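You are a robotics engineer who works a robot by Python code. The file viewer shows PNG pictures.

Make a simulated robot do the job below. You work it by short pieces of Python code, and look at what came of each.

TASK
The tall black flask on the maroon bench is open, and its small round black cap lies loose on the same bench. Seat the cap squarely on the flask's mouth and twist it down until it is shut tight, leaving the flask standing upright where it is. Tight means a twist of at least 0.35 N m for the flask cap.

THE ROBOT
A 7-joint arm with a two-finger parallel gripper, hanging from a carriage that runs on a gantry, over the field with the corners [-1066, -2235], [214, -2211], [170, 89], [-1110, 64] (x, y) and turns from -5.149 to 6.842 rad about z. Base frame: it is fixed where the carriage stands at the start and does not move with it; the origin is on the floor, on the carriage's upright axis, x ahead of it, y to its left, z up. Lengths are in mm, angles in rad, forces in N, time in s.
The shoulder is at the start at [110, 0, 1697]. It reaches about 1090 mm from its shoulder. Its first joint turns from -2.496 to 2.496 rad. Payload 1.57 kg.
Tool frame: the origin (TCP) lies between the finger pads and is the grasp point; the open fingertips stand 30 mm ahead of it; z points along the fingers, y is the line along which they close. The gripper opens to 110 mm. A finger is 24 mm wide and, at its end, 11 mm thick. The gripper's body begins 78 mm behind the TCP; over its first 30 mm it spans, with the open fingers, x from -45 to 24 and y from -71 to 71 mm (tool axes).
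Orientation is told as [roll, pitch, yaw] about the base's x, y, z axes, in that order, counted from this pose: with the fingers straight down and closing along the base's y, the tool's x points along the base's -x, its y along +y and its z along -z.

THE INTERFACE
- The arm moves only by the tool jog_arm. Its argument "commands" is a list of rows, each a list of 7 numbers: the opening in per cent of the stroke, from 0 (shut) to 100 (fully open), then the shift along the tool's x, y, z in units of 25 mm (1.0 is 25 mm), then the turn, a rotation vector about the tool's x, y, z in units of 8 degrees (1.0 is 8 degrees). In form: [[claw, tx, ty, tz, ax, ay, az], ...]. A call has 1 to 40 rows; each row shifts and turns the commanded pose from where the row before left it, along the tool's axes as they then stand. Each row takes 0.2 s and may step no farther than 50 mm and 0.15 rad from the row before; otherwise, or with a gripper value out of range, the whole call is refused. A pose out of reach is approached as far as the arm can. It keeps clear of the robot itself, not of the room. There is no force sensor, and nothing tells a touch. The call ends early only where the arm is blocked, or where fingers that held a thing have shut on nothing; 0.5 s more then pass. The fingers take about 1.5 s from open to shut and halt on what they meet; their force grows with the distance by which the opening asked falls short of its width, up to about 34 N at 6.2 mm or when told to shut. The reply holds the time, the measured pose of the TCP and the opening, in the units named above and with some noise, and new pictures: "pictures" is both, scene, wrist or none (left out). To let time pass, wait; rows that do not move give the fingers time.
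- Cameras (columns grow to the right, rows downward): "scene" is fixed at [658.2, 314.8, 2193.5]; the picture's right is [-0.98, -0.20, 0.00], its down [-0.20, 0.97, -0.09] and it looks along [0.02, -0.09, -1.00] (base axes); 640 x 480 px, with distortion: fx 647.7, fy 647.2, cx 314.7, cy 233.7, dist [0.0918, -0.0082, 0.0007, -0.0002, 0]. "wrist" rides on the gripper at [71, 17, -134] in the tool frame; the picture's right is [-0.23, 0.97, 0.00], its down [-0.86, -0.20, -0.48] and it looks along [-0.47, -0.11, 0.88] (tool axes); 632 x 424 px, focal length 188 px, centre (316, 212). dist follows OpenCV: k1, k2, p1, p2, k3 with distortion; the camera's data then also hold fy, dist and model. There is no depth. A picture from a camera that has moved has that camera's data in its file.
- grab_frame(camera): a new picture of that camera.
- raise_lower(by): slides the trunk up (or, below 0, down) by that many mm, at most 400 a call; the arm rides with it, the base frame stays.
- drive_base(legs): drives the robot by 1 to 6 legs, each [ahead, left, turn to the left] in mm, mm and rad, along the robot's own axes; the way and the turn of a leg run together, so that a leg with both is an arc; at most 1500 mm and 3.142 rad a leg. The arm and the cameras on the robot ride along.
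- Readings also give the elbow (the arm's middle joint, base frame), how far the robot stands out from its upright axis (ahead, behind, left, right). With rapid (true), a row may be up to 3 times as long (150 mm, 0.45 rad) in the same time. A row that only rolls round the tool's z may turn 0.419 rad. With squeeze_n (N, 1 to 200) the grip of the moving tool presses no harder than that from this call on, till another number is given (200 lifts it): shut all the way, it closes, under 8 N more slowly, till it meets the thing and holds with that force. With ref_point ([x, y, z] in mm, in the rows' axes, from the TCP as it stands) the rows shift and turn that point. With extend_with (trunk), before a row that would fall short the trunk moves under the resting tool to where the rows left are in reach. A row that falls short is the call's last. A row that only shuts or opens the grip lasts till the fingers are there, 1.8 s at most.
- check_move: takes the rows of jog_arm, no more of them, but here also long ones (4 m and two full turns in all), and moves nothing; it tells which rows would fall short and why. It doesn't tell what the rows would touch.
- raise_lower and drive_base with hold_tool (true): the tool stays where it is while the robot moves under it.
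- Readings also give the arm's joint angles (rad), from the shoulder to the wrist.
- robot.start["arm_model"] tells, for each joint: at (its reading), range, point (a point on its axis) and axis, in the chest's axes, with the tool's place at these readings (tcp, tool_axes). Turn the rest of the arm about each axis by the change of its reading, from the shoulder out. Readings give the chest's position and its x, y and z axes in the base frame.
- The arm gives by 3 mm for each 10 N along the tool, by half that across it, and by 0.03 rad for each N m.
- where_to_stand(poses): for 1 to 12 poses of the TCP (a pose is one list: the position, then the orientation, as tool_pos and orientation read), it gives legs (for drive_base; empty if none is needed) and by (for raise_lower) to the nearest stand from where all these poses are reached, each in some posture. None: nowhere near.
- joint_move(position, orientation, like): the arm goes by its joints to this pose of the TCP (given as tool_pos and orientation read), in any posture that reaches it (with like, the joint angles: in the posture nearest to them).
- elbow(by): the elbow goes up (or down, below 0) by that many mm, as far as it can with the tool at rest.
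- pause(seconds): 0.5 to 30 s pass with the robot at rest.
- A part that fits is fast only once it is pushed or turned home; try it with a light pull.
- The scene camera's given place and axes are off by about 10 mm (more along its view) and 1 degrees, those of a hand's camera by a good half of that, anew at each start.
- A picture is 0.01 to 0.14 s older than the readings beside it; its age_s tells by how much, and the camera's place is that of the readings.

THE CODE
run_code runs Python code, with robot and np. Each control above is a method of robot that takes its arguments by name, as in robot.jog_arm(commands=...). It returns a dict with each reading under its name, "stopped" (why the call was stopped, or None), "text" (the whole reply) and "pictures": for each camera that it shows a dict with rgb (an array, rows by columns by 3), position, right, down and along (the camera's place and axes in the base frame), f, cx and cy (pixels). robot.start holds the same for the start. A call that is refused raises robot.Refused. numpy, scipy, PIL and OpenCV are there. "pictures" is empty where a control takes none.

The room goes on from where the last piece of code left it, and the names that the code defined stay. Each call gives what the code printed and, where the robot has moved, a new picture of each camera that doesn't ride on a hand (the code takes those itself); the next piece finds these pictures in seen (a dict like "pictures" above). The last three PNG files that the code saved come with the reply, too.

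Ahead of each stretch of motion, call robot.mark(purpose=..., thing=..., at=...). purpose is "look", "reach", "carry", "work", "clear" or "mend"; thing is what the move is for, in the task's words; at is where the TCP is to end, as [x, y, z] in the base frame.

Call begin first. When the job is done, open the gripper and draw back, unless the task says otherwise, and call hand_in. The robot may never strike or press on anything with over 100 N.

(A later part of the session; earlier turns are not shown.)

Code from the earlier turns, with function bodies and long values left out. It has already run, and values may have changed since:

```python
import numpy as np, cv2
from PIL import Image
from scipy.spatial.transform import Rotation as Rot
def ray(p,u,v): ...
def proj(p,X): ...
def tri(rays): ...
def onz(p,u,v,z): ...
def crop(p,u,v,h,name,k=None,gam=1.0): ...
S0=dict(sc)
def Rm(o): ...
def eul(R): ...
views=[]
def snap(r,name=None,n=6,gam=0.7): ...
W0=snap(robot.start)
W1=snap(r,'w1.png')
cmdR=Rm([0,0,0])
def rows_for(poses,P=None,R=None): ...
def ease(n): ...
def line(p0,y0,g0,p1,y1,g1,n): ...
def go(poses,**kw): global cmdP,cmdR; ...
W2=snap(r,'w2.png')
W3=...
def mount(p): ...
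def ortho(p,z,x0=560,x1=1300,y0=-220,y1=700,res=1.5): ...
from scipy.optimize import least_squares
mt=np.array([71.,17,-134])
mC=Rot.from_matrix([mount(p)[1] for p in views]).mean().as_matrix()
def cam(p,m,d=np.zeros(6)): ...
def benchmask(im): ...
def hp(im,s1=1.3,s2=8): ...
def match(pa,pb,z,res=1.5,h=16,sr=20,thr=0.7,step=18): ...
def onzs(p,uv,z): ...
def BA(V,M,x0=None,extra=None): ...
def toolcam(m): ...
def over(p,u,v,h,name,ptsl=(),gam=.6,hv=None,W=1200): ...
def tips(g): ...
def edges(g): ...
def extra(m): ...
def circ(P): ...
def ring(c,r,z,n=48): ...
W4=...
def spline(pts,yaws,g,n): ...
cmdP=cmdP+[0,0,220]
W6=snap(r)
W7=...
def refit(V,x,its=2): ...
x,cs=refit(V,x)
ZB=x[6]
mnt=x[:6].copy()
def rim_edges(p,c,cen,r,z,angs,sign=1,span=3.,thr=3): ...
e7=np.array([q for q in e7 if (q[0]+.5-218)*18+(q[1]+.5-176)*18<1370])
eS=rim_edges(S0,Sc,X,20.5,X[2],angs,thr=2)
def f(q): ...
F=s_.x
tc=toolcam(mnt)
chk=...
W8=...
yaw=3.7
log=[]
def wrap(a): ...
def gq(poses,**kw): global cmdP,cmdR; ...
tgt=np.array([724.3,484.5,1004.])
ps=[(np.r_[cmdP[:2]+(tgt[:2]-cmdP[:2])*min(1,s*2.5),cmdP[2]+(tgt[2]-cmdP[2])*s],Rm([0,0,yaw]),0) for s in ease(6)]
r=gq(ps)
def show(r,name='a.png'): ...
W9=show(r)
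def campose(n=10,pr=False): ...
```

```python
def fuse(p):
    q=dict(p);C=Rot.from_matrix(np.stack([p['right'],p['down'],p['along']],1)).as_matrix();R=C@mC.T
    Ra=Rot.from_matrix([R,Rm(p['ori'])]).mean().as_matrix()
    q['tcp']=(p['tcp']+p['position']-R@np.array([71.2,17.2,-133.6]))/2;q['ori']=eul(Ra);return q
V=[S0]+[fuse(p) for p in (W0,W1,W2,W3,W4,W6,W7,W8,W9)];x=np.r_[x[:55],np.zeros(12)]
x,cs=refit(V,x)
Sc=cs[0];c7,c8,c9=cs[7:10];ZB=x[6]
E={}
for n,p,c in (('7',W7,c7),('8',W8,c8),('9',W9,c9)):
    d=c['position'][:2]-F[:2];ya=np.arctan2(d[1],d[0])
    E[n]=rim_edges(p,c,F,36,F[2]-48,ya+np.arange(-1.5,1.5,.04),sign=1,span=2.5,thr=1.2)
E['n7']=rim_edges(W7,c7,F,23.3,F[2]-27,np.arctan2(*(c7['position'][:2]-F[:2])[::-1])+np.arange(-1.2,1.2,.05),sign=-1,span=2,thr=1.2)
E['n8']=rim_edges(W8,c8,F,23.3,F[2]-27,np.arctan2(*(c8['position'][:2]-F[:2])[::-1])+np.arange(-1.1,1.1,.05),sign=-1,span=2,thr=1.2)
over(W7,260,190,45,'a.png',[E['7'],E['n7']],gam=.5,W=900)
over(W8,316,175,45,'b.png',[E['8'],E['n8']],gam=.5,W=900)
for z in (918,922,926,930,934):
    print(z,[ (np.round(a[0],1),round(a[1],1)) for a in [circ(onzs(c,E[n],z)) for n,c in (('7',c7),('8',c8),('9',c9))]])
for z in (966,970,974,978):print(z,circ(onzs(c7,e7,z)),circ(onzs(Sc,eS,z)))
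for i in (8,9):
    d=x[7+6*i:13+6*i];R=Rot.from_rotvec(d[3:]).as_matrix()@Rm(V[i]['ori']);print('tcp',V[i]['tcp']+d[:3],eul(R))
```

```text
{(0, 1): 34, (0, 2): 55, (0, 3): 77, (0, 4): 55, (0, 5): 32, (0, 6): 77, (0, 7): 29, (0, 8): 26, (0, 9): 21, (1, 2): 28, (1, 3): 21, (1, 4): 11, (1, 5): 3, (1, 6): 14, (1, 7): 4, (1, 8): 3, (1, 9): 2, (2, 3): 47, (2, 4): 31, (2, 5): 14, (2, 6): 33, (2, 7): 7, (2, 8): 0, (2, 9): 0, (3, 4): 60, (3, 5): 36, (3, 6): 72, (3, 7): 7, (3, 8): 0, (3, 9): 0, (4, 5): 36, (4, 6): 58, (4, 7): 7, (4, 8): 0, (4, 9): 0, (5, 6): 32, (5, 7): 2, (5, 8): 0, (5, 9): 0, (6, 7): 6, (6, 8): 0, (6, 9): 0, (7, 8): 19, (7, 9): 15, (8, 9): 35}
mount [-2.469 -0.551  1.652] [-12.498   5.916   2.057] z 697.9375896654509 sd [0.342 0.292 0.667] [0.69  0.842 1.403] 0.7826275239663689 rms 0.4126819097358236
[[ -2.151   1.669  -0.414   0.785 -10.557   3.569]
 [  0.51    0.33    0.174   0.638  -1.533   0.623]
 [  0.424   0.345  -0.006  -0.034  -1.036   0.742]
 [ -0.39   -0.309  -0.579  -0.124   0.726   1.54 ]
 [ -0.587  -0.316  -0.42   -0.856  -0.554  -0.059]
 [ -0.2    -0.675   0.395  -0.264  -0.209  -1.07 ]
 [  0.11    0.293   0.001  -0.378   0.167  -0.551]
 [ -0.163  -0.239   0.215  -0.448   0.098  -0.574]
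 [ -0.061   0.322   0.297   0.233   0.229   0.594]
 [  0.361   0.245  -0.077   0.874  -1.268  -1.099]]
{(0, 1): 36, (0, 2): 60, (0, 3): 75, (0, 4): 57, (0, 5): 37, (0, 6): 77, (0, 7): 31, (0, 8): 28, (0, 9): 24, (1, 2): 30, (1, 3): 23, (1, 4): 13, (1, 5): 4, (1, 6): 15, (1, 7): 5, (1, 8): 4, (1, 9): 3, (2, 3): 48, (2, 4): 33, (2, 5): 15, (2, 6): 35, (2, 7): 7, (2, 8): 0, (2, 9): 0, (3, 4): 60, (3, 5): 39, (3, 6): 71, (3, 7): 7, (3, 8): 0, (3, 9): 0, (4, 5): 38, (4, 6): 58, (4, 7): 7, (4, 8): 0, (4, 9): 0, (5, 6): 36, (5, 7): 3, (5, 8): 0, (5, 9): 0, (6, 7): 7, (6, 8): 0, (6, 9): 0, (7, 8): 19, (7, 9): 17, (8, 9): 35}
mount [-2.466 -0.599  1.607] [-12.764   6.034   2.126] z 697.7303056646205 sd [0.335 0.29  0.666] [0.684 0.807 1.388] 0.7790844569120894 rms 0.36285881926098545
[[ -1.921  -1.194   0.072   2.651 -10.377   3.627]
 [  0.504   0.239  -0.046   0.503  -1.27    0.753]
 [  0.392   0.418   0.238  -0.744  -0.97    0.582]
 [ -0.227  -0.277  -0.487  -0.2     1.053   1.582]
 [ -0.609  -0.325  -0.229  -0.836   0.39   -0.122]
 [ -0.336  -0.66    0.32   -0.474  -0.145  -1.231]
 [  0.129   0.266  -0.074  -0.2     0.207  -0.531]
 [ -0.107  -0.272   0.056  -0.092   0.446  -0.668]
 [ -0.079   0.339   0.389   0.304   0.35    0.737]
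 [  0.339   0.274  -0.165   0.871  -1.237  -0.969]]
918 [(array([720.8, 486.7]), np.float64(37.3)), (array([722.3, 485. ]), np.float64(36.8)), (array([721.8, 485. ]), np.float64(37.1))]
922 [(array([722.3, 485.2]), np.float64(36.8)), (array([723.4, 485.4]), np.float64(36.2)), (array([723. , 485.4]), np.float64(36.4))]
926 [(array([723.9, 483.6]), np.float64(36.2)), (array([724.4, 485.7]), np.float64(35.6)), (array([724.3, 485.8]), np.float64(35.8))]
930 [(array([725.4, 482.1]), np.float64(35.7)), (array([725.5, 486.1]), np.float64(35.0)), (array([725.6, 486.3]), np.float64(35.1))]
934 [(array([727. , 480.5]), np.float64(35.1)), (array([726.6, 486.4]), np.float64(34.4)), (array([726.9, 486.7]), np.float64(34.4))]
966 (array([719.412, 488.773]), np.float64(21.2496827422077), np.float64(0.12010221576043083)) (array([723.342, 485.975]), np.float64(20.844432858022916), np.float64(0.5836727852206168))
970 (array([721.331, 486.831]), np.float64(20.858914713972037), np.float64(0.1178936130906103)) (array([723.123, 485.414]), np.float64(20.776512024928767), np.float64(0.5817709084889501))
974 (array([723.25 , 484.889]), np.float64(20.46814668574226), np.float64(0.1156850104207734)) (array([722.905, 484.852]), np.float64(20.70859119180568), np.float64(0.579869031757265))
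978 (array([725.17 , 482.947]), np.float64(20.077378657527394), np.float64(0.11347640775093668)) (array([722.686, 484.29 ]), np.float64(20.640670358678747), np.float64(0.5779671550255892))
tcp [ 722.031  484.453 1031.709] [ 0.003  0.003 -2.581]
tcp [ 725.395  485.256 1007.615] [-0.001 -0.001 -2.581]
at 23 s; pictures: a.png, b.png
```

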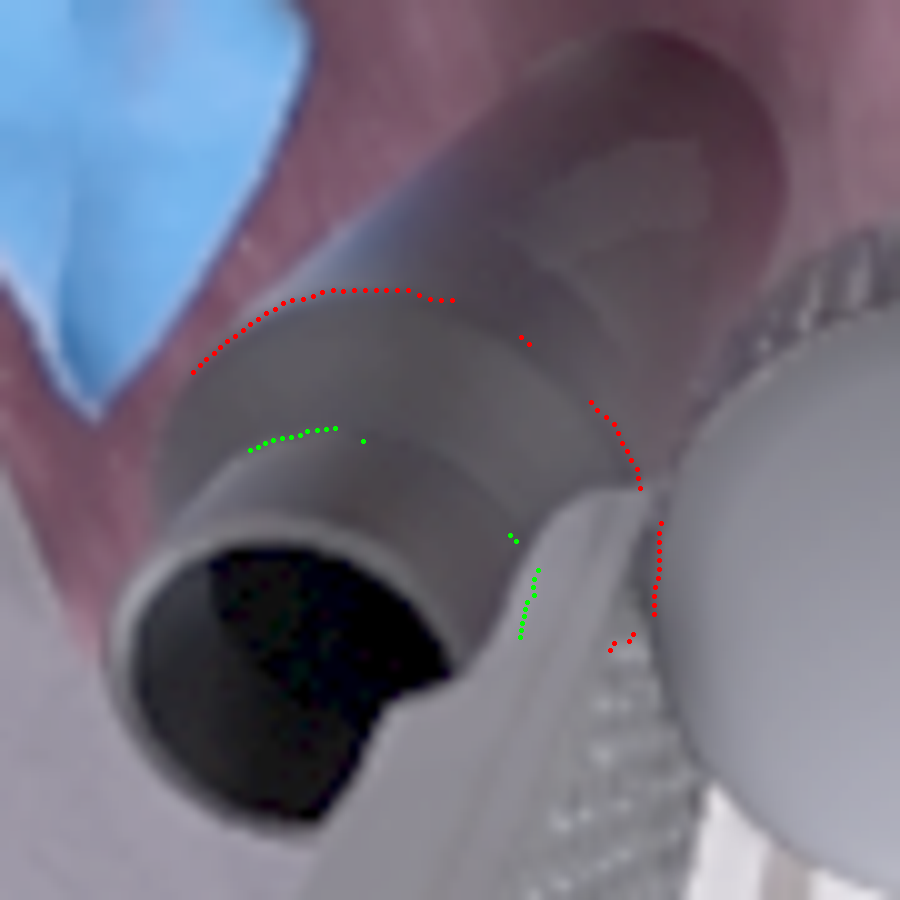

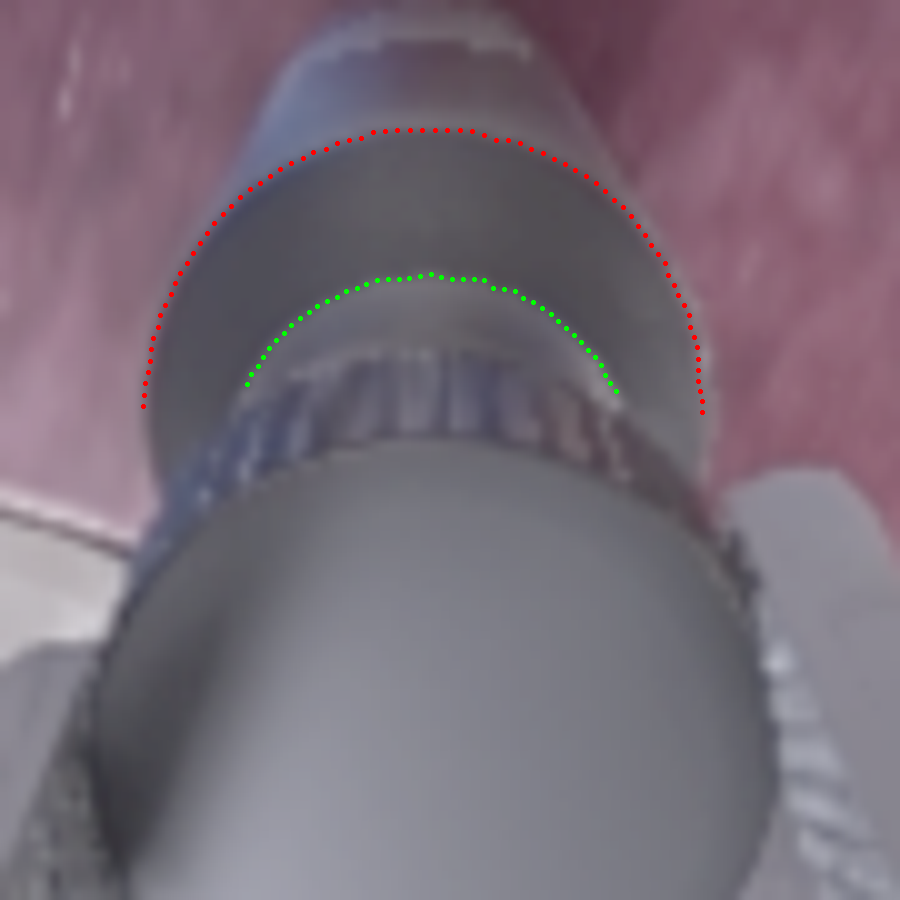

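```python
mnt=x[:6].copy();tc=toolcam(mnt);F=np.array([723.1,485.1,973.7]);ZS=921.8
def rel(p):
    q=fuse(p);c=cam(q,mnt);d=c['position'][:2]-F[:2];ya=np.arctan2(d[1],d[0])
    ee=rim_edges(p,c,F,36.3,ZS,ya+np.arange(-1.3,1.3,.04),sign=1,span=3,thr=1.0)
    P=onzs(c,ee,ZS)[:,:2];s=least_squares(lambda a:np.linalg.norm(P-a,axis=1)-36.35,F[:2],loss='soft_l1',f_scale=.2)
    print('fused tcp',q['tcp'],q['ori'],'shoulder',s.x,'n',len(ee),'sd',np.std(s.fun).round(2),'flask-tcp',s.x-q['tcp'][:2]);return s.x-q['tcp'][:2]
rel(W8);rel(W9)
robot.mark(purpose='mend',thing='small round black cap',at=[723,485,1010])
r=gq([(np.array([724.3,484.5,1009.]),Rm([0,0,3.68]),0),(np.array([723.0,484.4,1010.]),Rm([0,0,3.66]),0)]);yaw=3.66
W10=show(r);rel(W10)
```

```text
fused tcp [ 722.111  484.114 1031.321] [ 0.003  0.003 -2.581] shoulder [723.371 484.84 ] n 65 sd 0.16 flask-tcp [1.261 0.726]
fused tcp [ 725.056  484.981 1007.781] [-0.001 -0.003 -2.58 ] shoulder [722.68  485.052] n 65 sd 0.16 flask-tcp [-2.376  0.071]
t 24.0 cmd [ 723.   484.4 1010. ] -2.623 pos [723.9, 483.7, 1011.6] err [ 0.9 -0.7  1.6] oerr [ 0.003 -0.002  0.001] gap 57.1 [-1.251, 0.337, 0.342, 0.169, 0.349, -0.595, -2.937] None
fused tcp [ 723.772  484.521 1010.793] [ 0.002 -0.003 -2.621] shoulder [724.912 484.095] n 65 sd 0.15 flask-tcp [ 1.139 -0.426]
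at 24 s; pictures: scene, a.png
```

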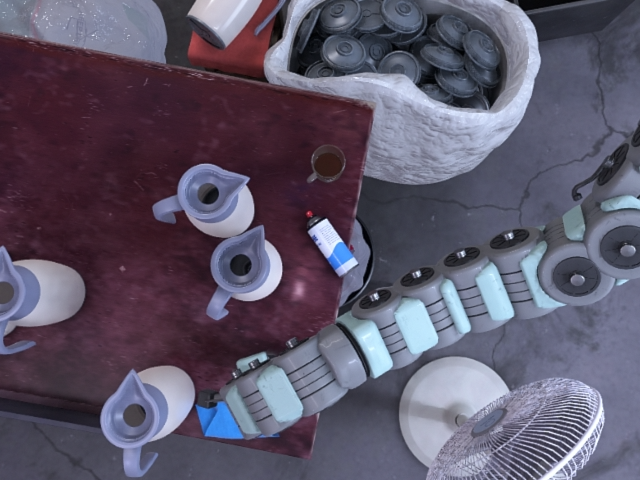

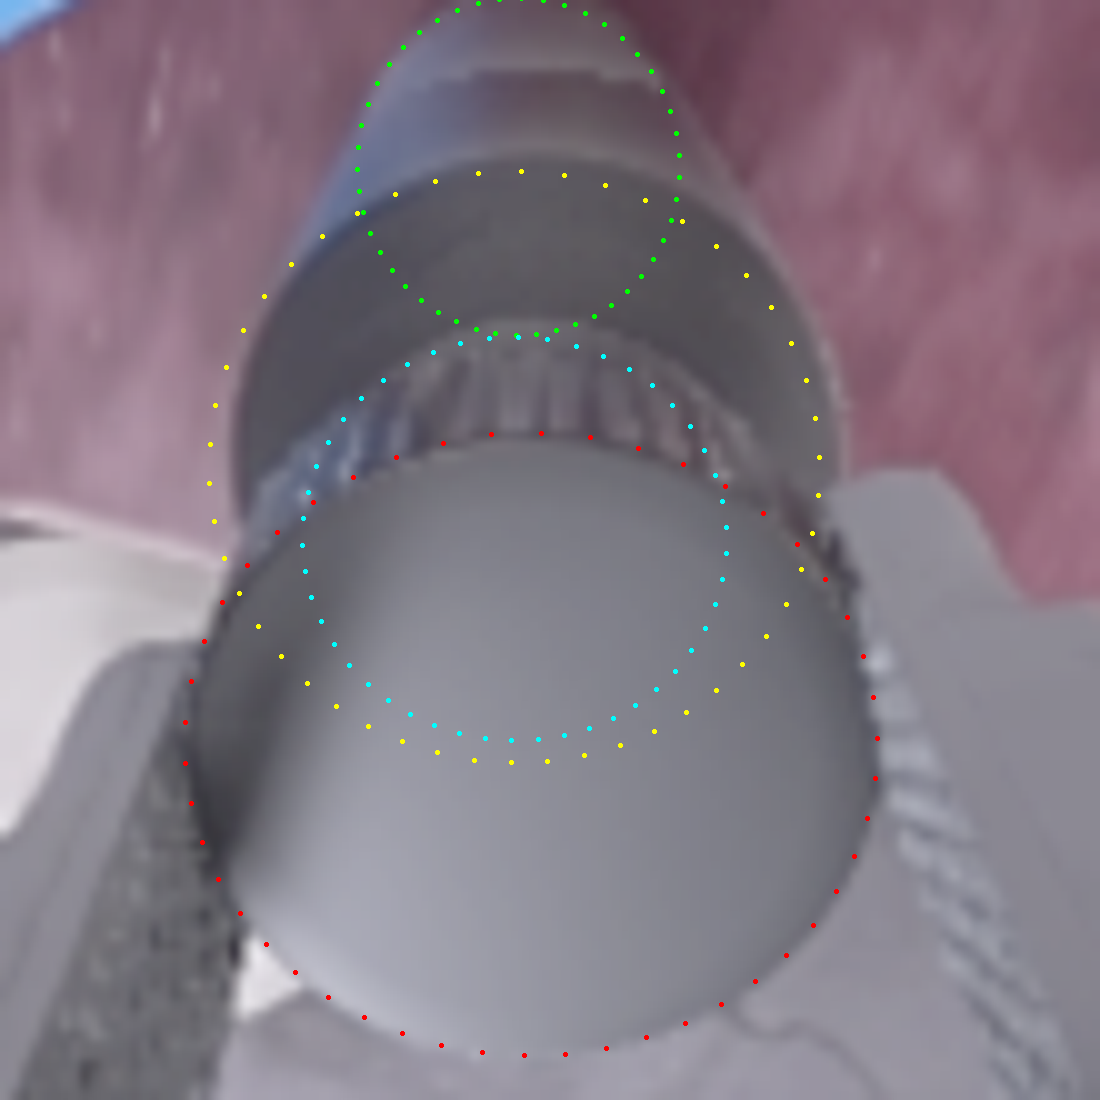

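```python
robot.mark(purpose='carry',thing='small round black cap',at=[723,485,992])
r=gq(line(cmdP,yaw,0,[723.0,484.3,1003],yaw,0,3))
W11=show(r);d=rel(W11)
if fuse(W11)['tcp'][2]-cmdP[2]<2.2:
    r=gq(line(cmdP,yaw,0,[723.0,484.3,992],yaw,0,3))
    W12=show(r,'b.png');d=rel(W12)
```

```text
t 24.9 cmd [ 723.   484.3 1003. ] -2.623 pos [723.0, 483.1, 1002.6] err [ 0.  -1.2 -0.4] oerr [ 0.003 -0.002  0.001] gap 57.1 [-1.246, 0.337, 0.335, 0.164, 0.342, -0.588, -2.941] None
fused tcp [ 722.266  484.396 1002.769] [ 0.001 -0.003 -2.622] shoulder [723.466 483.992] n 65 sd 0.15 flask-tcp [ 1.201 -0.404]
t 25.9 cmd [723.  484.3 992. ] -2.623 pos [724.2, 483.8, 992.5] err [ 1.2 -0.5  0.5] oerr [ 0.003 -0.002  0.001] gap 57.1 [-1.237, 0.34, 0.325, 0.152, 0.325, -0.572, -2.95] None
fused tcp [723.234 484.348 991.574] [ 0.001 -0.003 -2.621] shoulder [723.991 484.192] n 65 sd 0.18 flask-tcp [ 0.757 -0.156]
at 26 s; pictures: scene, a.png, b.png
```

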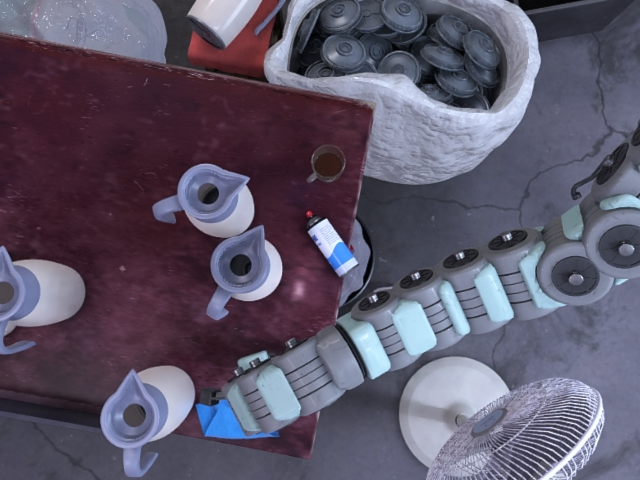

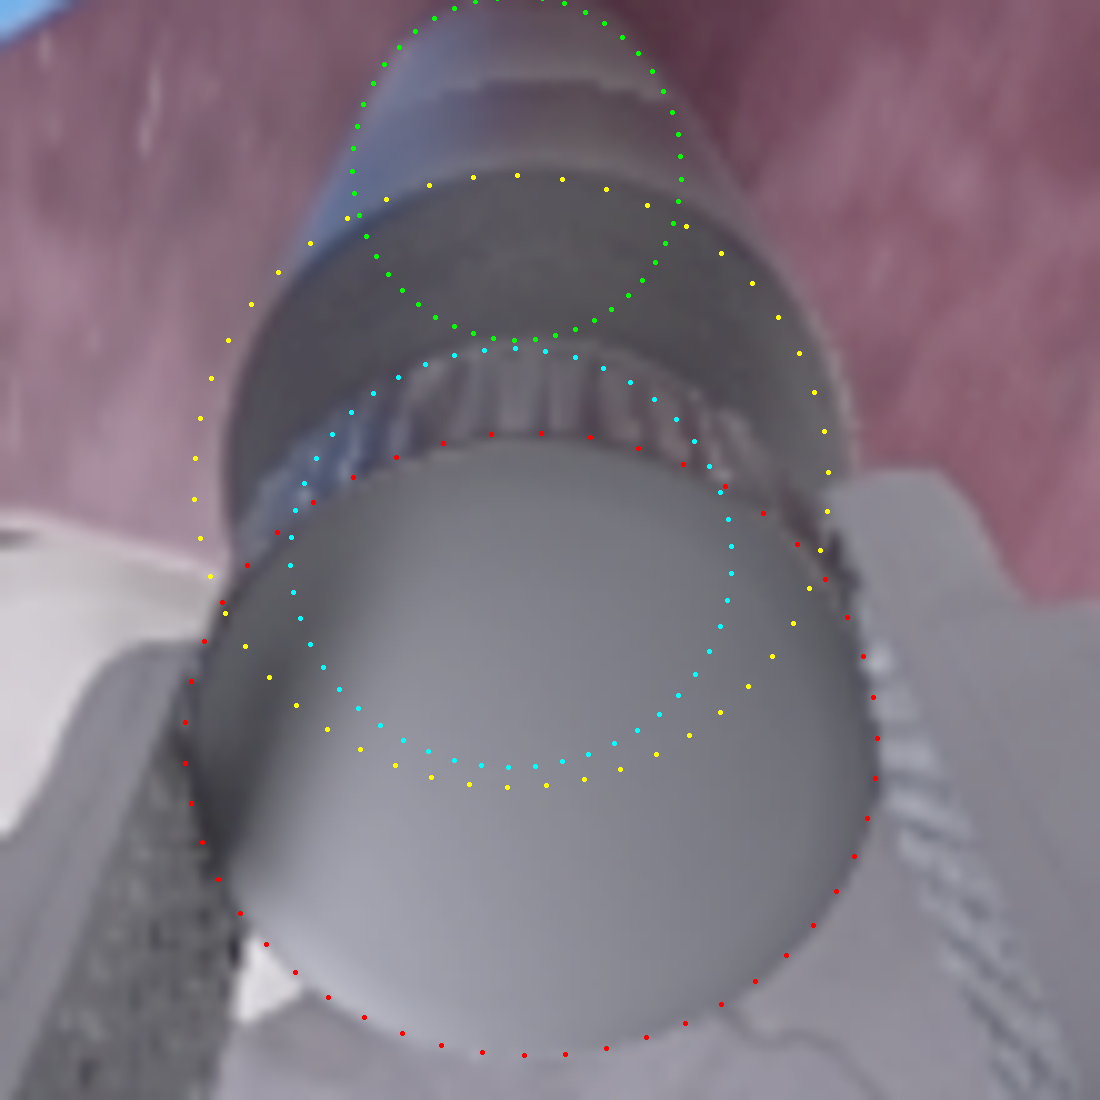

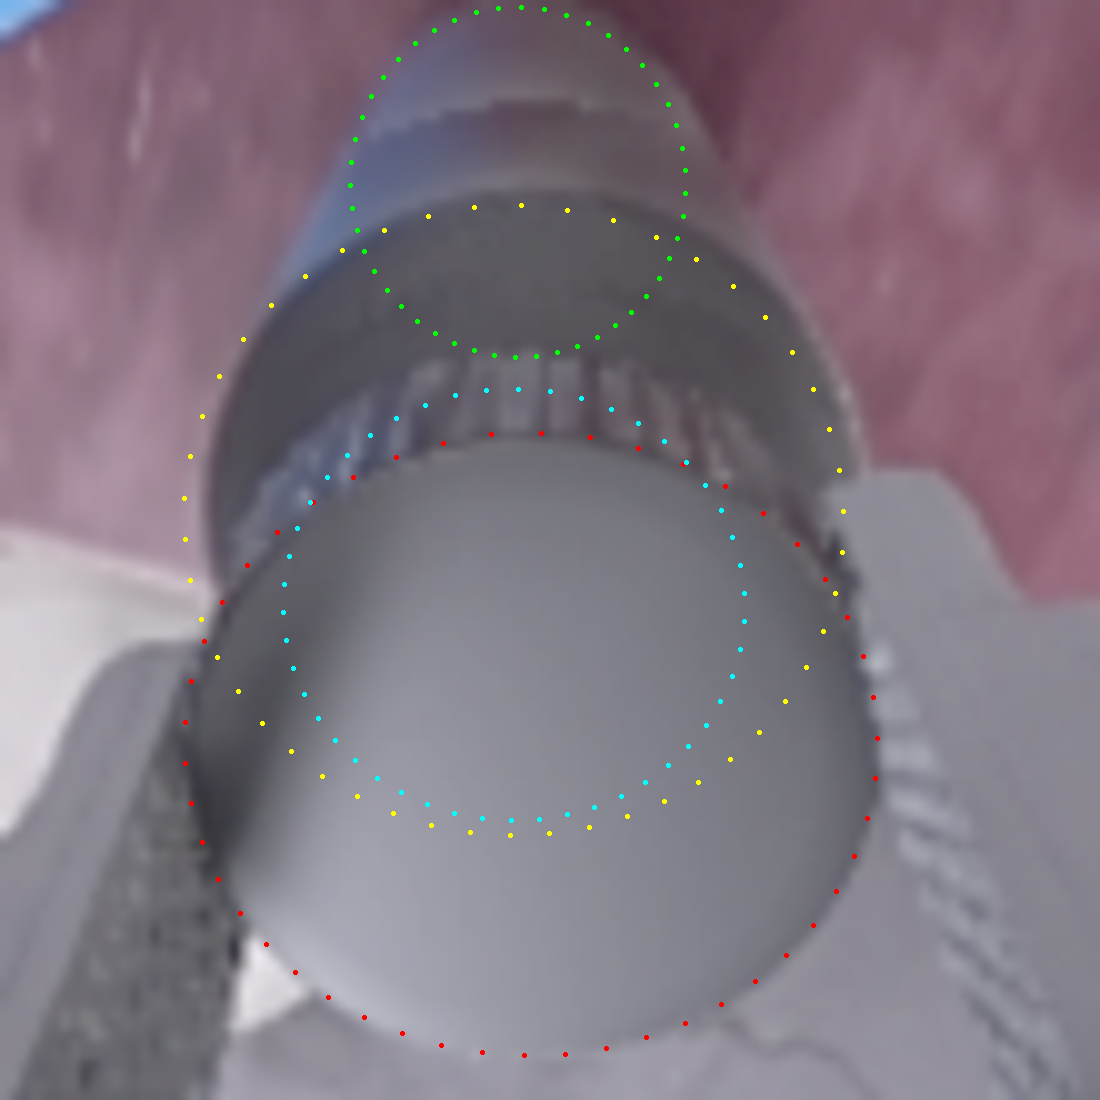

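```python
r=gq(line(cmdP,yaw,0,[723.2,484.2,986],yaw,0,2))
W13=show(r);d=rel(W13);print(r['chest axes'])
```

```text
t 26.6 cmd [723.2 484.2 986. ] -2.623 pos [723.8, 485.0, 989.0] err [0.6 0.8 3. ] oerr [ 0.005 -0.002  0.001] gap 57.1 [-1.234, 0.342, 0.319, 0.147, 0.314, -0.567, -2.953] None
fused tcp [723.241 485.11  987.618] [ 0.003 -0.003 -2.621] shoulder [723.376 485.169] n 65 sd 0.16 flask-tcp [0.135 0.059]
[[1.0, 0.0001, 0.0], [-0.0001, 1.0, 0.0001], [0.0, -0.0001, 1.0]]
at 27 s; pictures: scene, a.png
```

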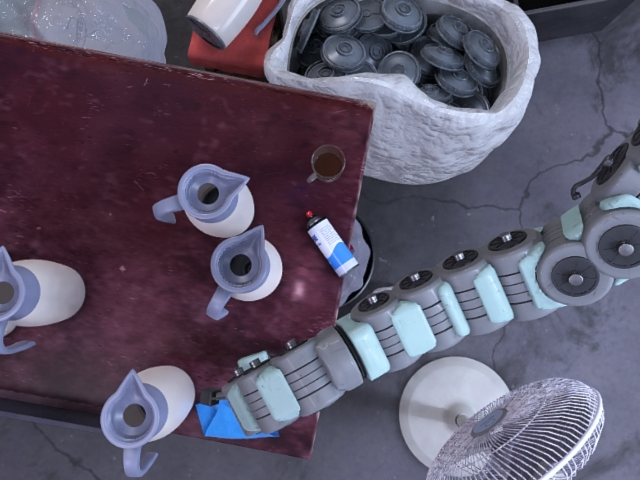

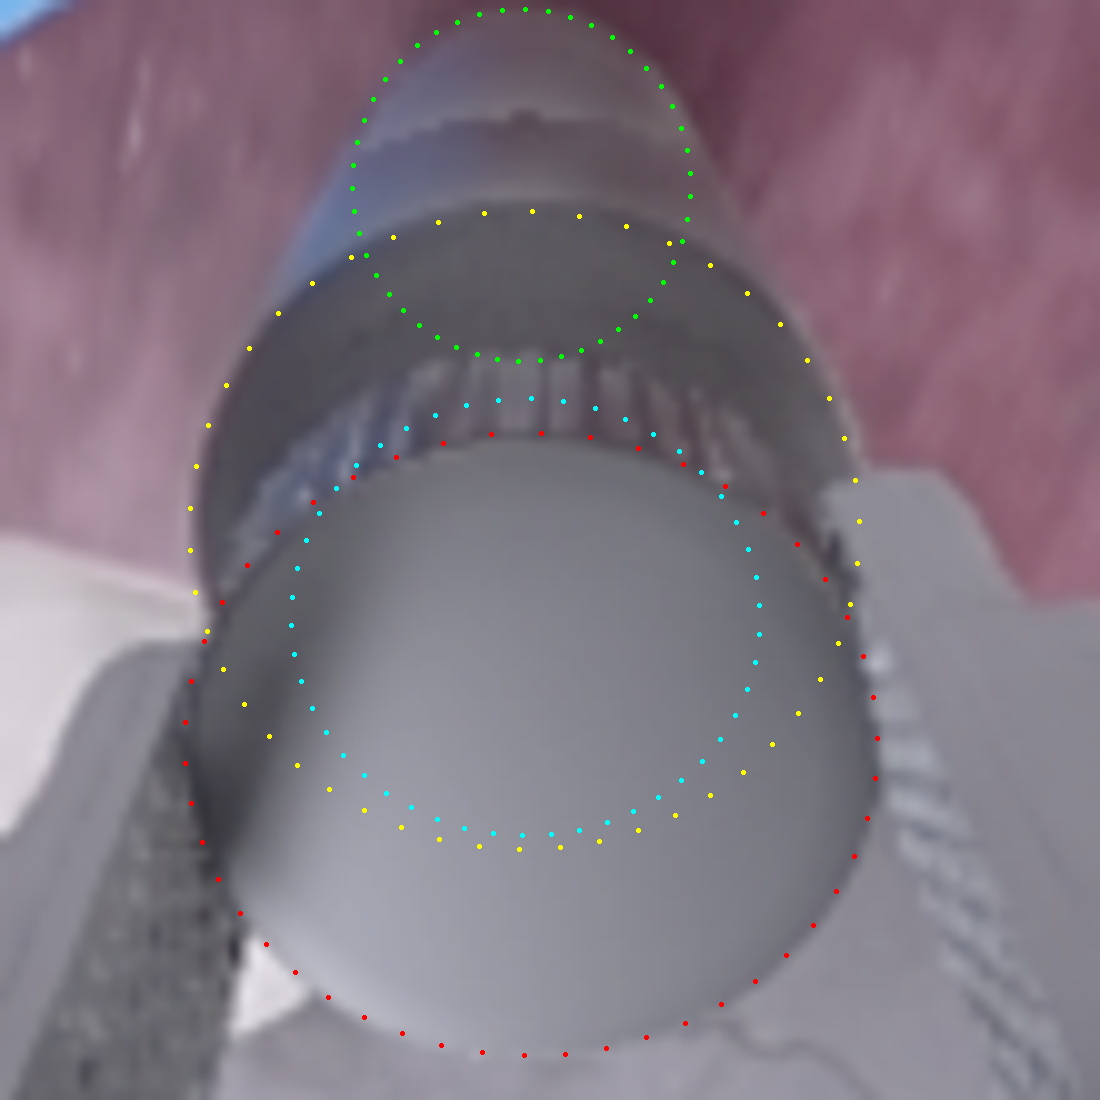

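```python
robot.mark(purpose='work',thing='small round black cap',at=[723,485,984])
def twist(a,z,n=None,xy=None):
    global yaw
    n=n or int(np.ceil(abs(a)/.145));p1=np.r_[cmdP[:2] if xy is None else xy,z]
    ps=[(cmdP+(p1-cmdP)*s,Rm([0,0,yaw-a*s]),0) for s in np.arange(1,n+1)/n];yaw-=a
    return gq(ps)
r=twist(1.45,981)
W14=show(r);d=rel(W14);print(r['chest axes'])
```

```text
t 29.0 cmd [723.2 484.2 981. ] 2.21 pos [727.1, 486.5, 988.0] err [3.9 2.3 7. ] oerr [-0.001  0.001  0.006] gap 57.1 [-1.372, 0.457, 0.394, -0.03, 0.143, -0.436, -1.658] None
fused tcp [726.405 487.126 987.267] [-0.002  0.001  2.216] shoulder [726.039 486.64 ] n 65 sd 0.82 flask-tcp [-0.366 -0.486]
[[1.0, 0.0, 0.0011], [0.0, 1.0, 0.0009], [-0.0011, -0.0009, 1.0]]
at 29 s; pictures: scene, a.png
```

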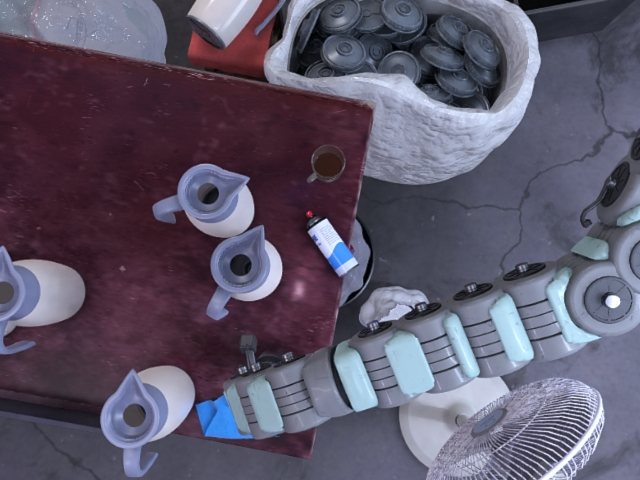

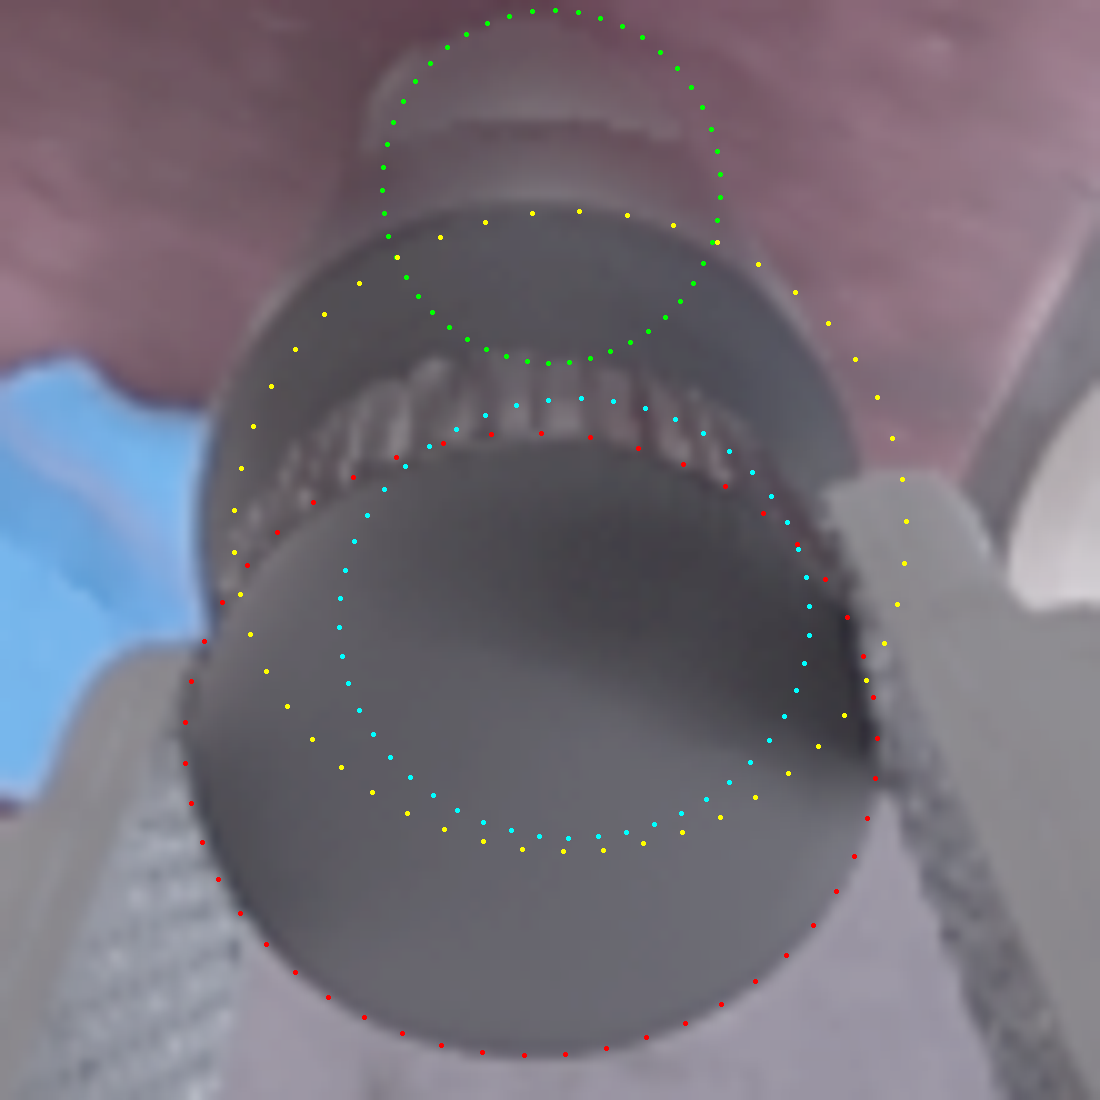

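```python
print(r['elbow'])
r=twist(1.45,981,xy=[720.4,482.4])
W15=show(r);d=rel(W15);print(r['chest axes'],r['elbow'])
```

```text
[558.3, 382.5, 1350.5]
t 31.4 cmd [720.4 482.4 981. ] 0.76 pos [724.8, 483.9, 986.1] err [4.4 1.5 5.1] oerr [-0.009 -0.007 -0.002] gap 57.1 [-1.382, 0.476, 0.403, -0.056, 0.101, -0.414, -0.211] None
fused tcp [724.753 483.655 986.123] [-0.009 -0.008  0.758] shoulder [725.099 483.452] n 65 sd 0.14 flask-tcp [ 0.346 -0.203]
[[1.0, 0.0, 0.0011], [0.0, 1.0, 0.0004], [-0.0011, -0.0004, 1.0]] [557.1, 382.0, 1363.1]
at 31 s; pictures: scene, a.png
```

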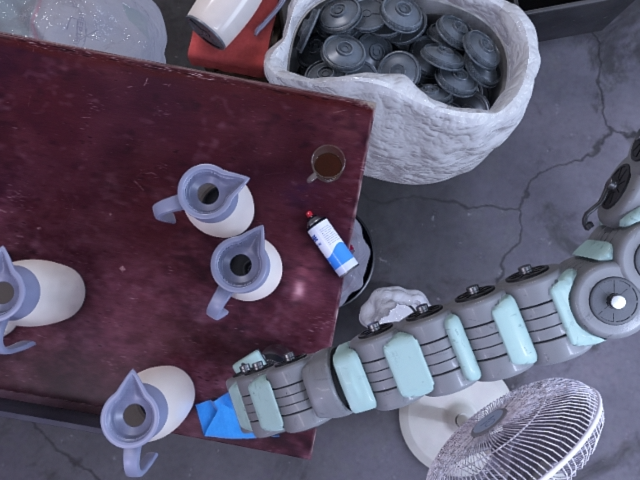

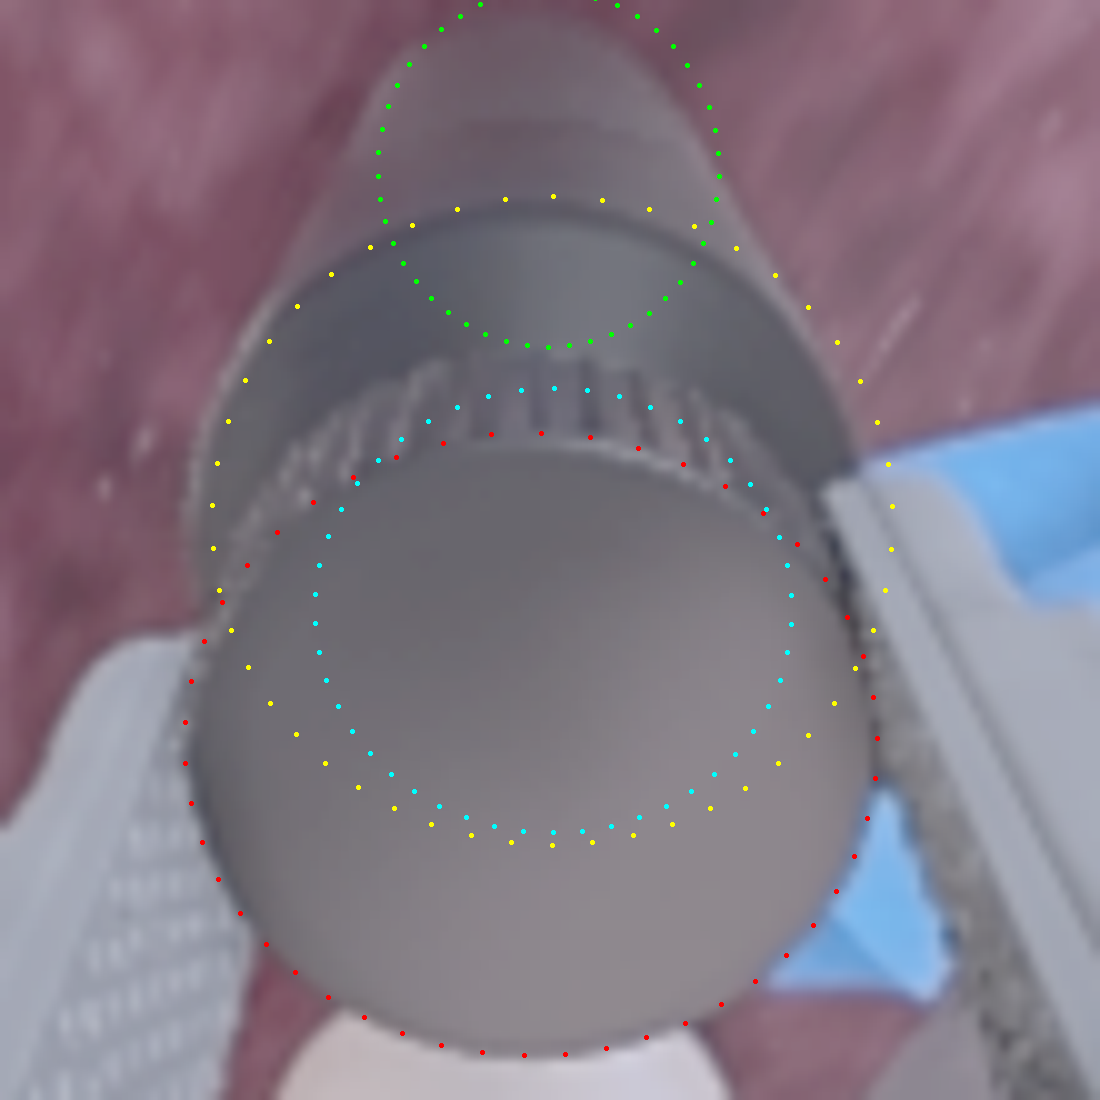

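```python
def locate(p,refs=None,its=2):
    q=fuse(p);d=np.zeros(6);refs=refs or [cs[0],cs[7],cs[8],cs[9],cs[1]]
    for it in range(its):
        c=cam(q,mnt,d);Xs=[];Us=[]
        for cr in refs:
            mm=match(cr,c,ZB,sr=5 if it==0 else 3,thr=.7,step=14)
            if len(mm):Xs.append(onzs(cr,mm[:,:2],ZB));Us.append(mm[:,2:])
        if not Xs:print('no match');return c
        Xs=np.vstack(Xs);Us=np.vstack(Us)
        s=least_squares(lambda d:np.r_[(onzs(cam(q,mnt,d),Us,ZB)-Xs)[:,:2].ravel()/.8,d[:3]/.7,d[3:]/.002],d,loss='soft_l1',x_scale=[1,1,1,.002,.002,.002]);d=s.x
    R=Rot.from_rotvec(d[3:]).as_matrix()@Rm(q['ori']);T=q['tcp']+d[:3]
    print('n',len(Xs),'tcp',T,'ori',eul(R),'d',d*[1,1,1,1e3,1e3,1e3],'axis at bench',(T+R[:,2]*(T[2]-ZB))[:2])
    return cam(q,mnt,d)
def orthoflask(c,name):
    im=ortho(c,ZB,623,823,385,585,.4).astype(float);lo,hi=np.percentile(im,[2,70]);im=(np.clip((im-lo)/(hi-lo),0,1)**.8*255).astype(np.uint8).copy()
    for q in ring(F,36.3,0,60):cv2.circle(im,(int((q[0]-623)/.4),int((q[1]-385)/.4)),1,(0,255,0),-1)
    return im
cc=[locate(p) for p in (W12,W13,W14,W15)]
Image.fromarray(np.vstack([np.hstack([orthoflask(c,'') for c in (cs[7],cc[1])]),np.hstack([orthoflask(c,'') for c in cc[2:]])])).save('a.png')
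def scene(n=8):
    ims=[robot.grab_frame(camera='scene')['pictures']['scene']['rgb'].astype(float) for i in range(n)];q=dict(Sc);q['rgb']=np.mean(ims,0).round().astype(np.uint8);return q
S1=scene()
over(S1,270,372,32,'b.png',[proj(Sc,ring(F,36.3,ZB)),proj(Sc,ring(F,36.3,ZS))],gam=.5,W=840)
Image.fromarray(((W15['rgb']/255.)**.7*255).astype(np.uint8)).resize((1264,848),Image.LANCZOS).save('c.png')
am=robot.start['arm_model']
def fkR(q):
    R=np.eye(3)
    for a,q0,qi in zip(am['axis'],am['at'],q):R=R@Rot.from_rotvec(np.array(a)*(qi-q0)).as_matrix()
    return R@np.array(am['tool_axes']).T
for P,o,rr in log:print(o[2].round(3),'read-cmd',wrap(np.array(rr['orientation'])-o),'fk-cmd',wrap(eul(fkR(rr['joint angles']))-o))
```

```text
n 237 tcp [721.863 485.568 992.107] ori [ 0.001 -0.003 -2.62 ] d [-1.371  1.22   0.532  0.06   0.044  0.58 ] axis at bench [721.336 484.919]
n 237 tcp [722.241 485.927 988.372] ori [ 0.003 -0.003 -2.621] d [-1.     0.817  0.753  0.378 -0.495  0.511] axis at bench [721.945 484.77 ]
n 324 tcp [724.291 487.583 986.864] ori [-0.005  0.003  2.216] d [-2.114  0.457 -0.403  0.072 -3.129  0.674] axis at bench [725.99  487.689]
n 177 tcp [722.909 483.96  986.985] ori [-0.008 -0.007  0.758] d [-1.844  0.305  0.862 -0.203  2.057 -0.281] axis at bench [725.9   483.549]
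-2.583 read-cmd [ 0.    -0.001  0.003] fk-cmd [ 0.001 -0.005  0.001]
-2.623 read-cmd [ 0.003 -0.002  0.001] fk-cmd [ 0.002 -0.003 -0.001]
-2.623 read-cmd [ 0.003 -0.002  0.001] fk-cmd [ 0.001 -0.005  0.002]
-2.623 read-cmd [ 0.003 -0.002  0.001] fk-cmd [0.001 0.    0.001]
-2.623 read-cmd [ 0.005 -0.002  0.001] fk-cmd [ 0.003 -0.001  0.003]
2.21 read-cmd [-0.001  0.001  0.006] fk-cmd [-0.003  0.003  0.005]
0.76 read-cmd [-0.009 -0.007 -0.002] fk-cmd [-0.008 -0.006  0.   ]
at 31 s; pictures: a.png, b.png, c.png
```

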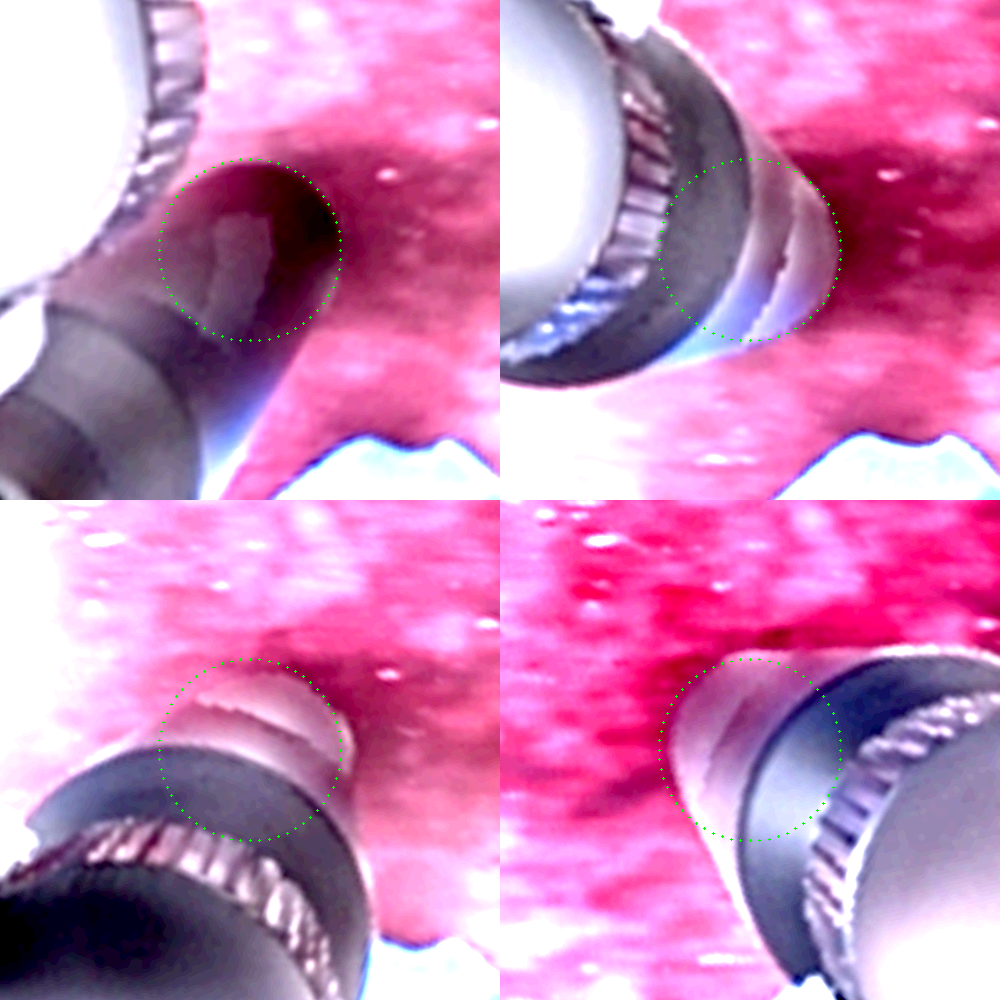

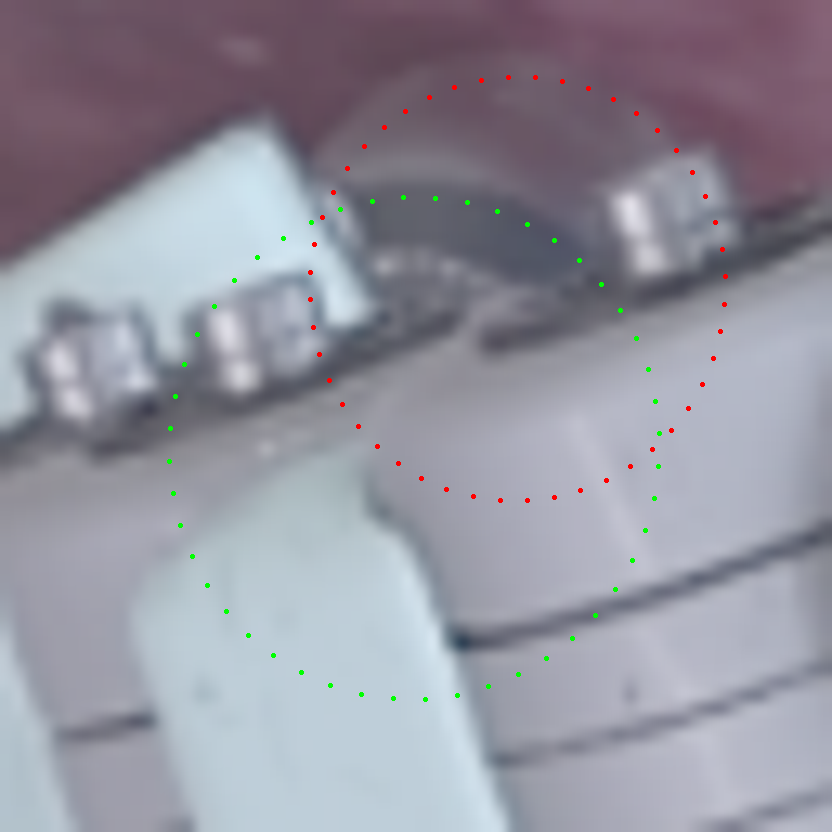

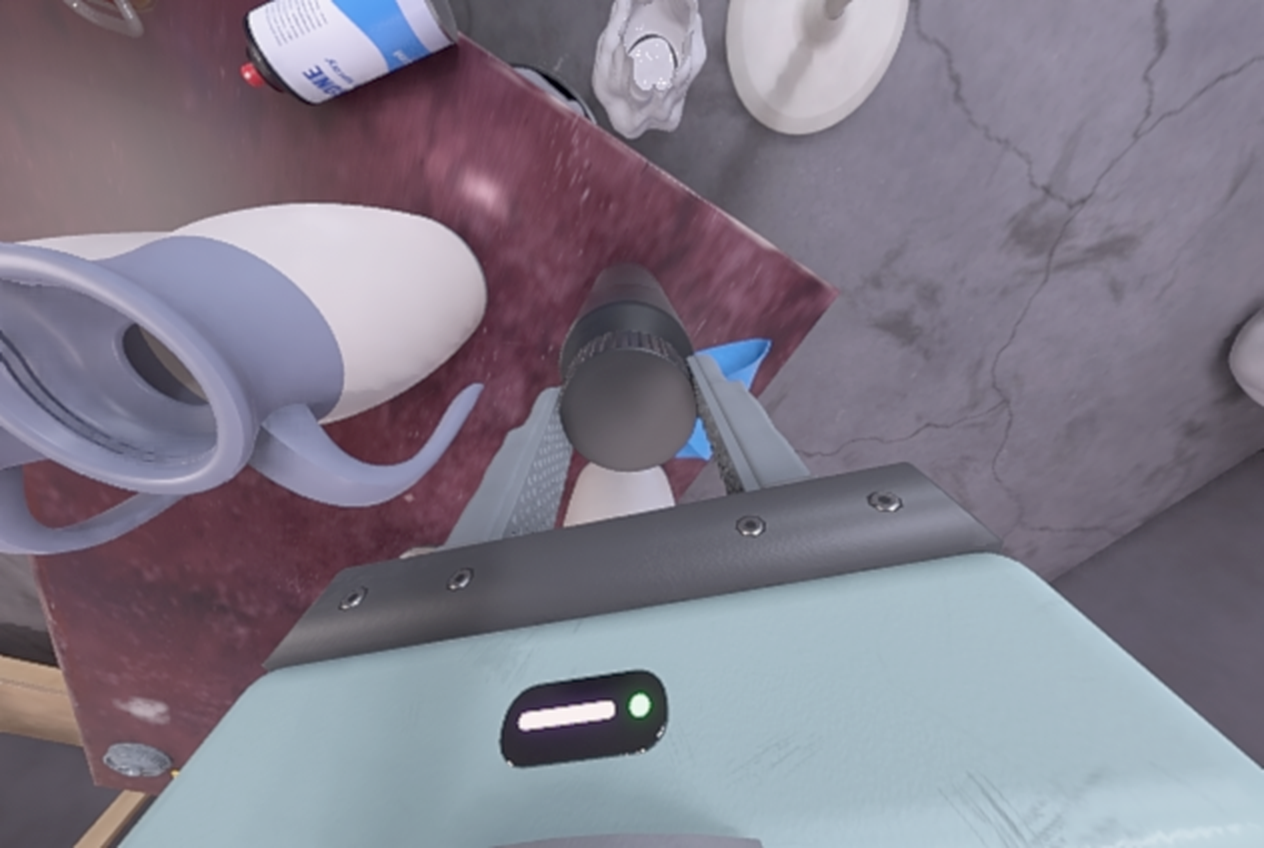

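```python
for P,o,rr in log:print(rr['chest position'],rr['chest axes'][0],rr['chest axes'][1],rr['robot x, y, heading'])
def show(r,name='a.png'):
    p=snap(r,n=8);c=locate(p);rel(p);print('chest',r['chest position'],r['chest axes'][:2],'elbow',r['elbow'])
    over(p,316,185,55,name,[proj(tc,ring([0,0],29,9.5)),proj(tc,ring([0,0],36.35,66))],gam=.5,W=880);cc.append(c)
    Image.fromarray(np.hstack([orthoflask(c,'') for c in cc[-2:]])).save('o.png');return p
r=twist(1.15,979,xy=[723.8,479.6])
W16=show(r)
```

```text
[165.6, 48.4, 1521.8] [1.0, 0.0, 0.0004] [0.0, 1.0, 0.0001] [167.0, 47.8, -0.0]
[165.3, 48.3, 1521.6] [1.0, 0.0, -0.0001] [0.0, 1.0, -0.0001] [167.0, 47.9, -0.0]
[165.3, 48.3, 1521.6] [1.0, 0.0, 0.0] [0.0, 1.0, 0.0] [167.0, 47.9, -0.0]
[165.3, 48.3, 1521.6] [1.0, 0.0, 0.0] [0.0, 1.0, 0.0] [167.0, 47.9, -0.0]
[165.3, 48.5, 1521.7] [1.0, 0.0001, 0.0] [-0.0001, 1.0, 0.0001] [167.0, 47.9, -0.0]
[165.6, 48.6, 1522.4] [1.0, 0.0, 0.0011] [0.0, 1.0, 0.0009] [167.0, 47.9, -0.0]
[165.6, 48.3, 1522.4] [1.0, 0.0, 0.0011] [0.0, 1.0, 0.0004] [167.0, 47.8, -0.0]
t 33.3 cmd [723.8 479.6 979. ] -0.39 pos [724.9, 479.2, 985.3] err [ 1.1 -0.4  6.3] oerr [-0.003 -0.005  0.002] gap 57.1 [-1.372, 0.475, 0.401, -0.054, 0.106, -0.417, 0.932] None
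n 93 tcp [724.18  481.279 985.596] ori [-0.002 -0.004 -0.389] d [-0.934  1.625  0.014  0.591  0.939 -0.283] axis at bench [724.962 480.322]
fused tcp [725.114 479.654 985.582] [-0.002 -0.005 -0.389] shoulder [722.733 486.047] n 61 sd 1.78 flask-tcp [-2.381  6.393]
chest [165.5, 48.2, 1522.4] [[1.0, 0.0001, 0.001], [-0.0001, 1.0, 0.0004]] elbow [559.1, 382.2, 1362.1]
at 33 s; pictures: scene, a.png, o.png
```

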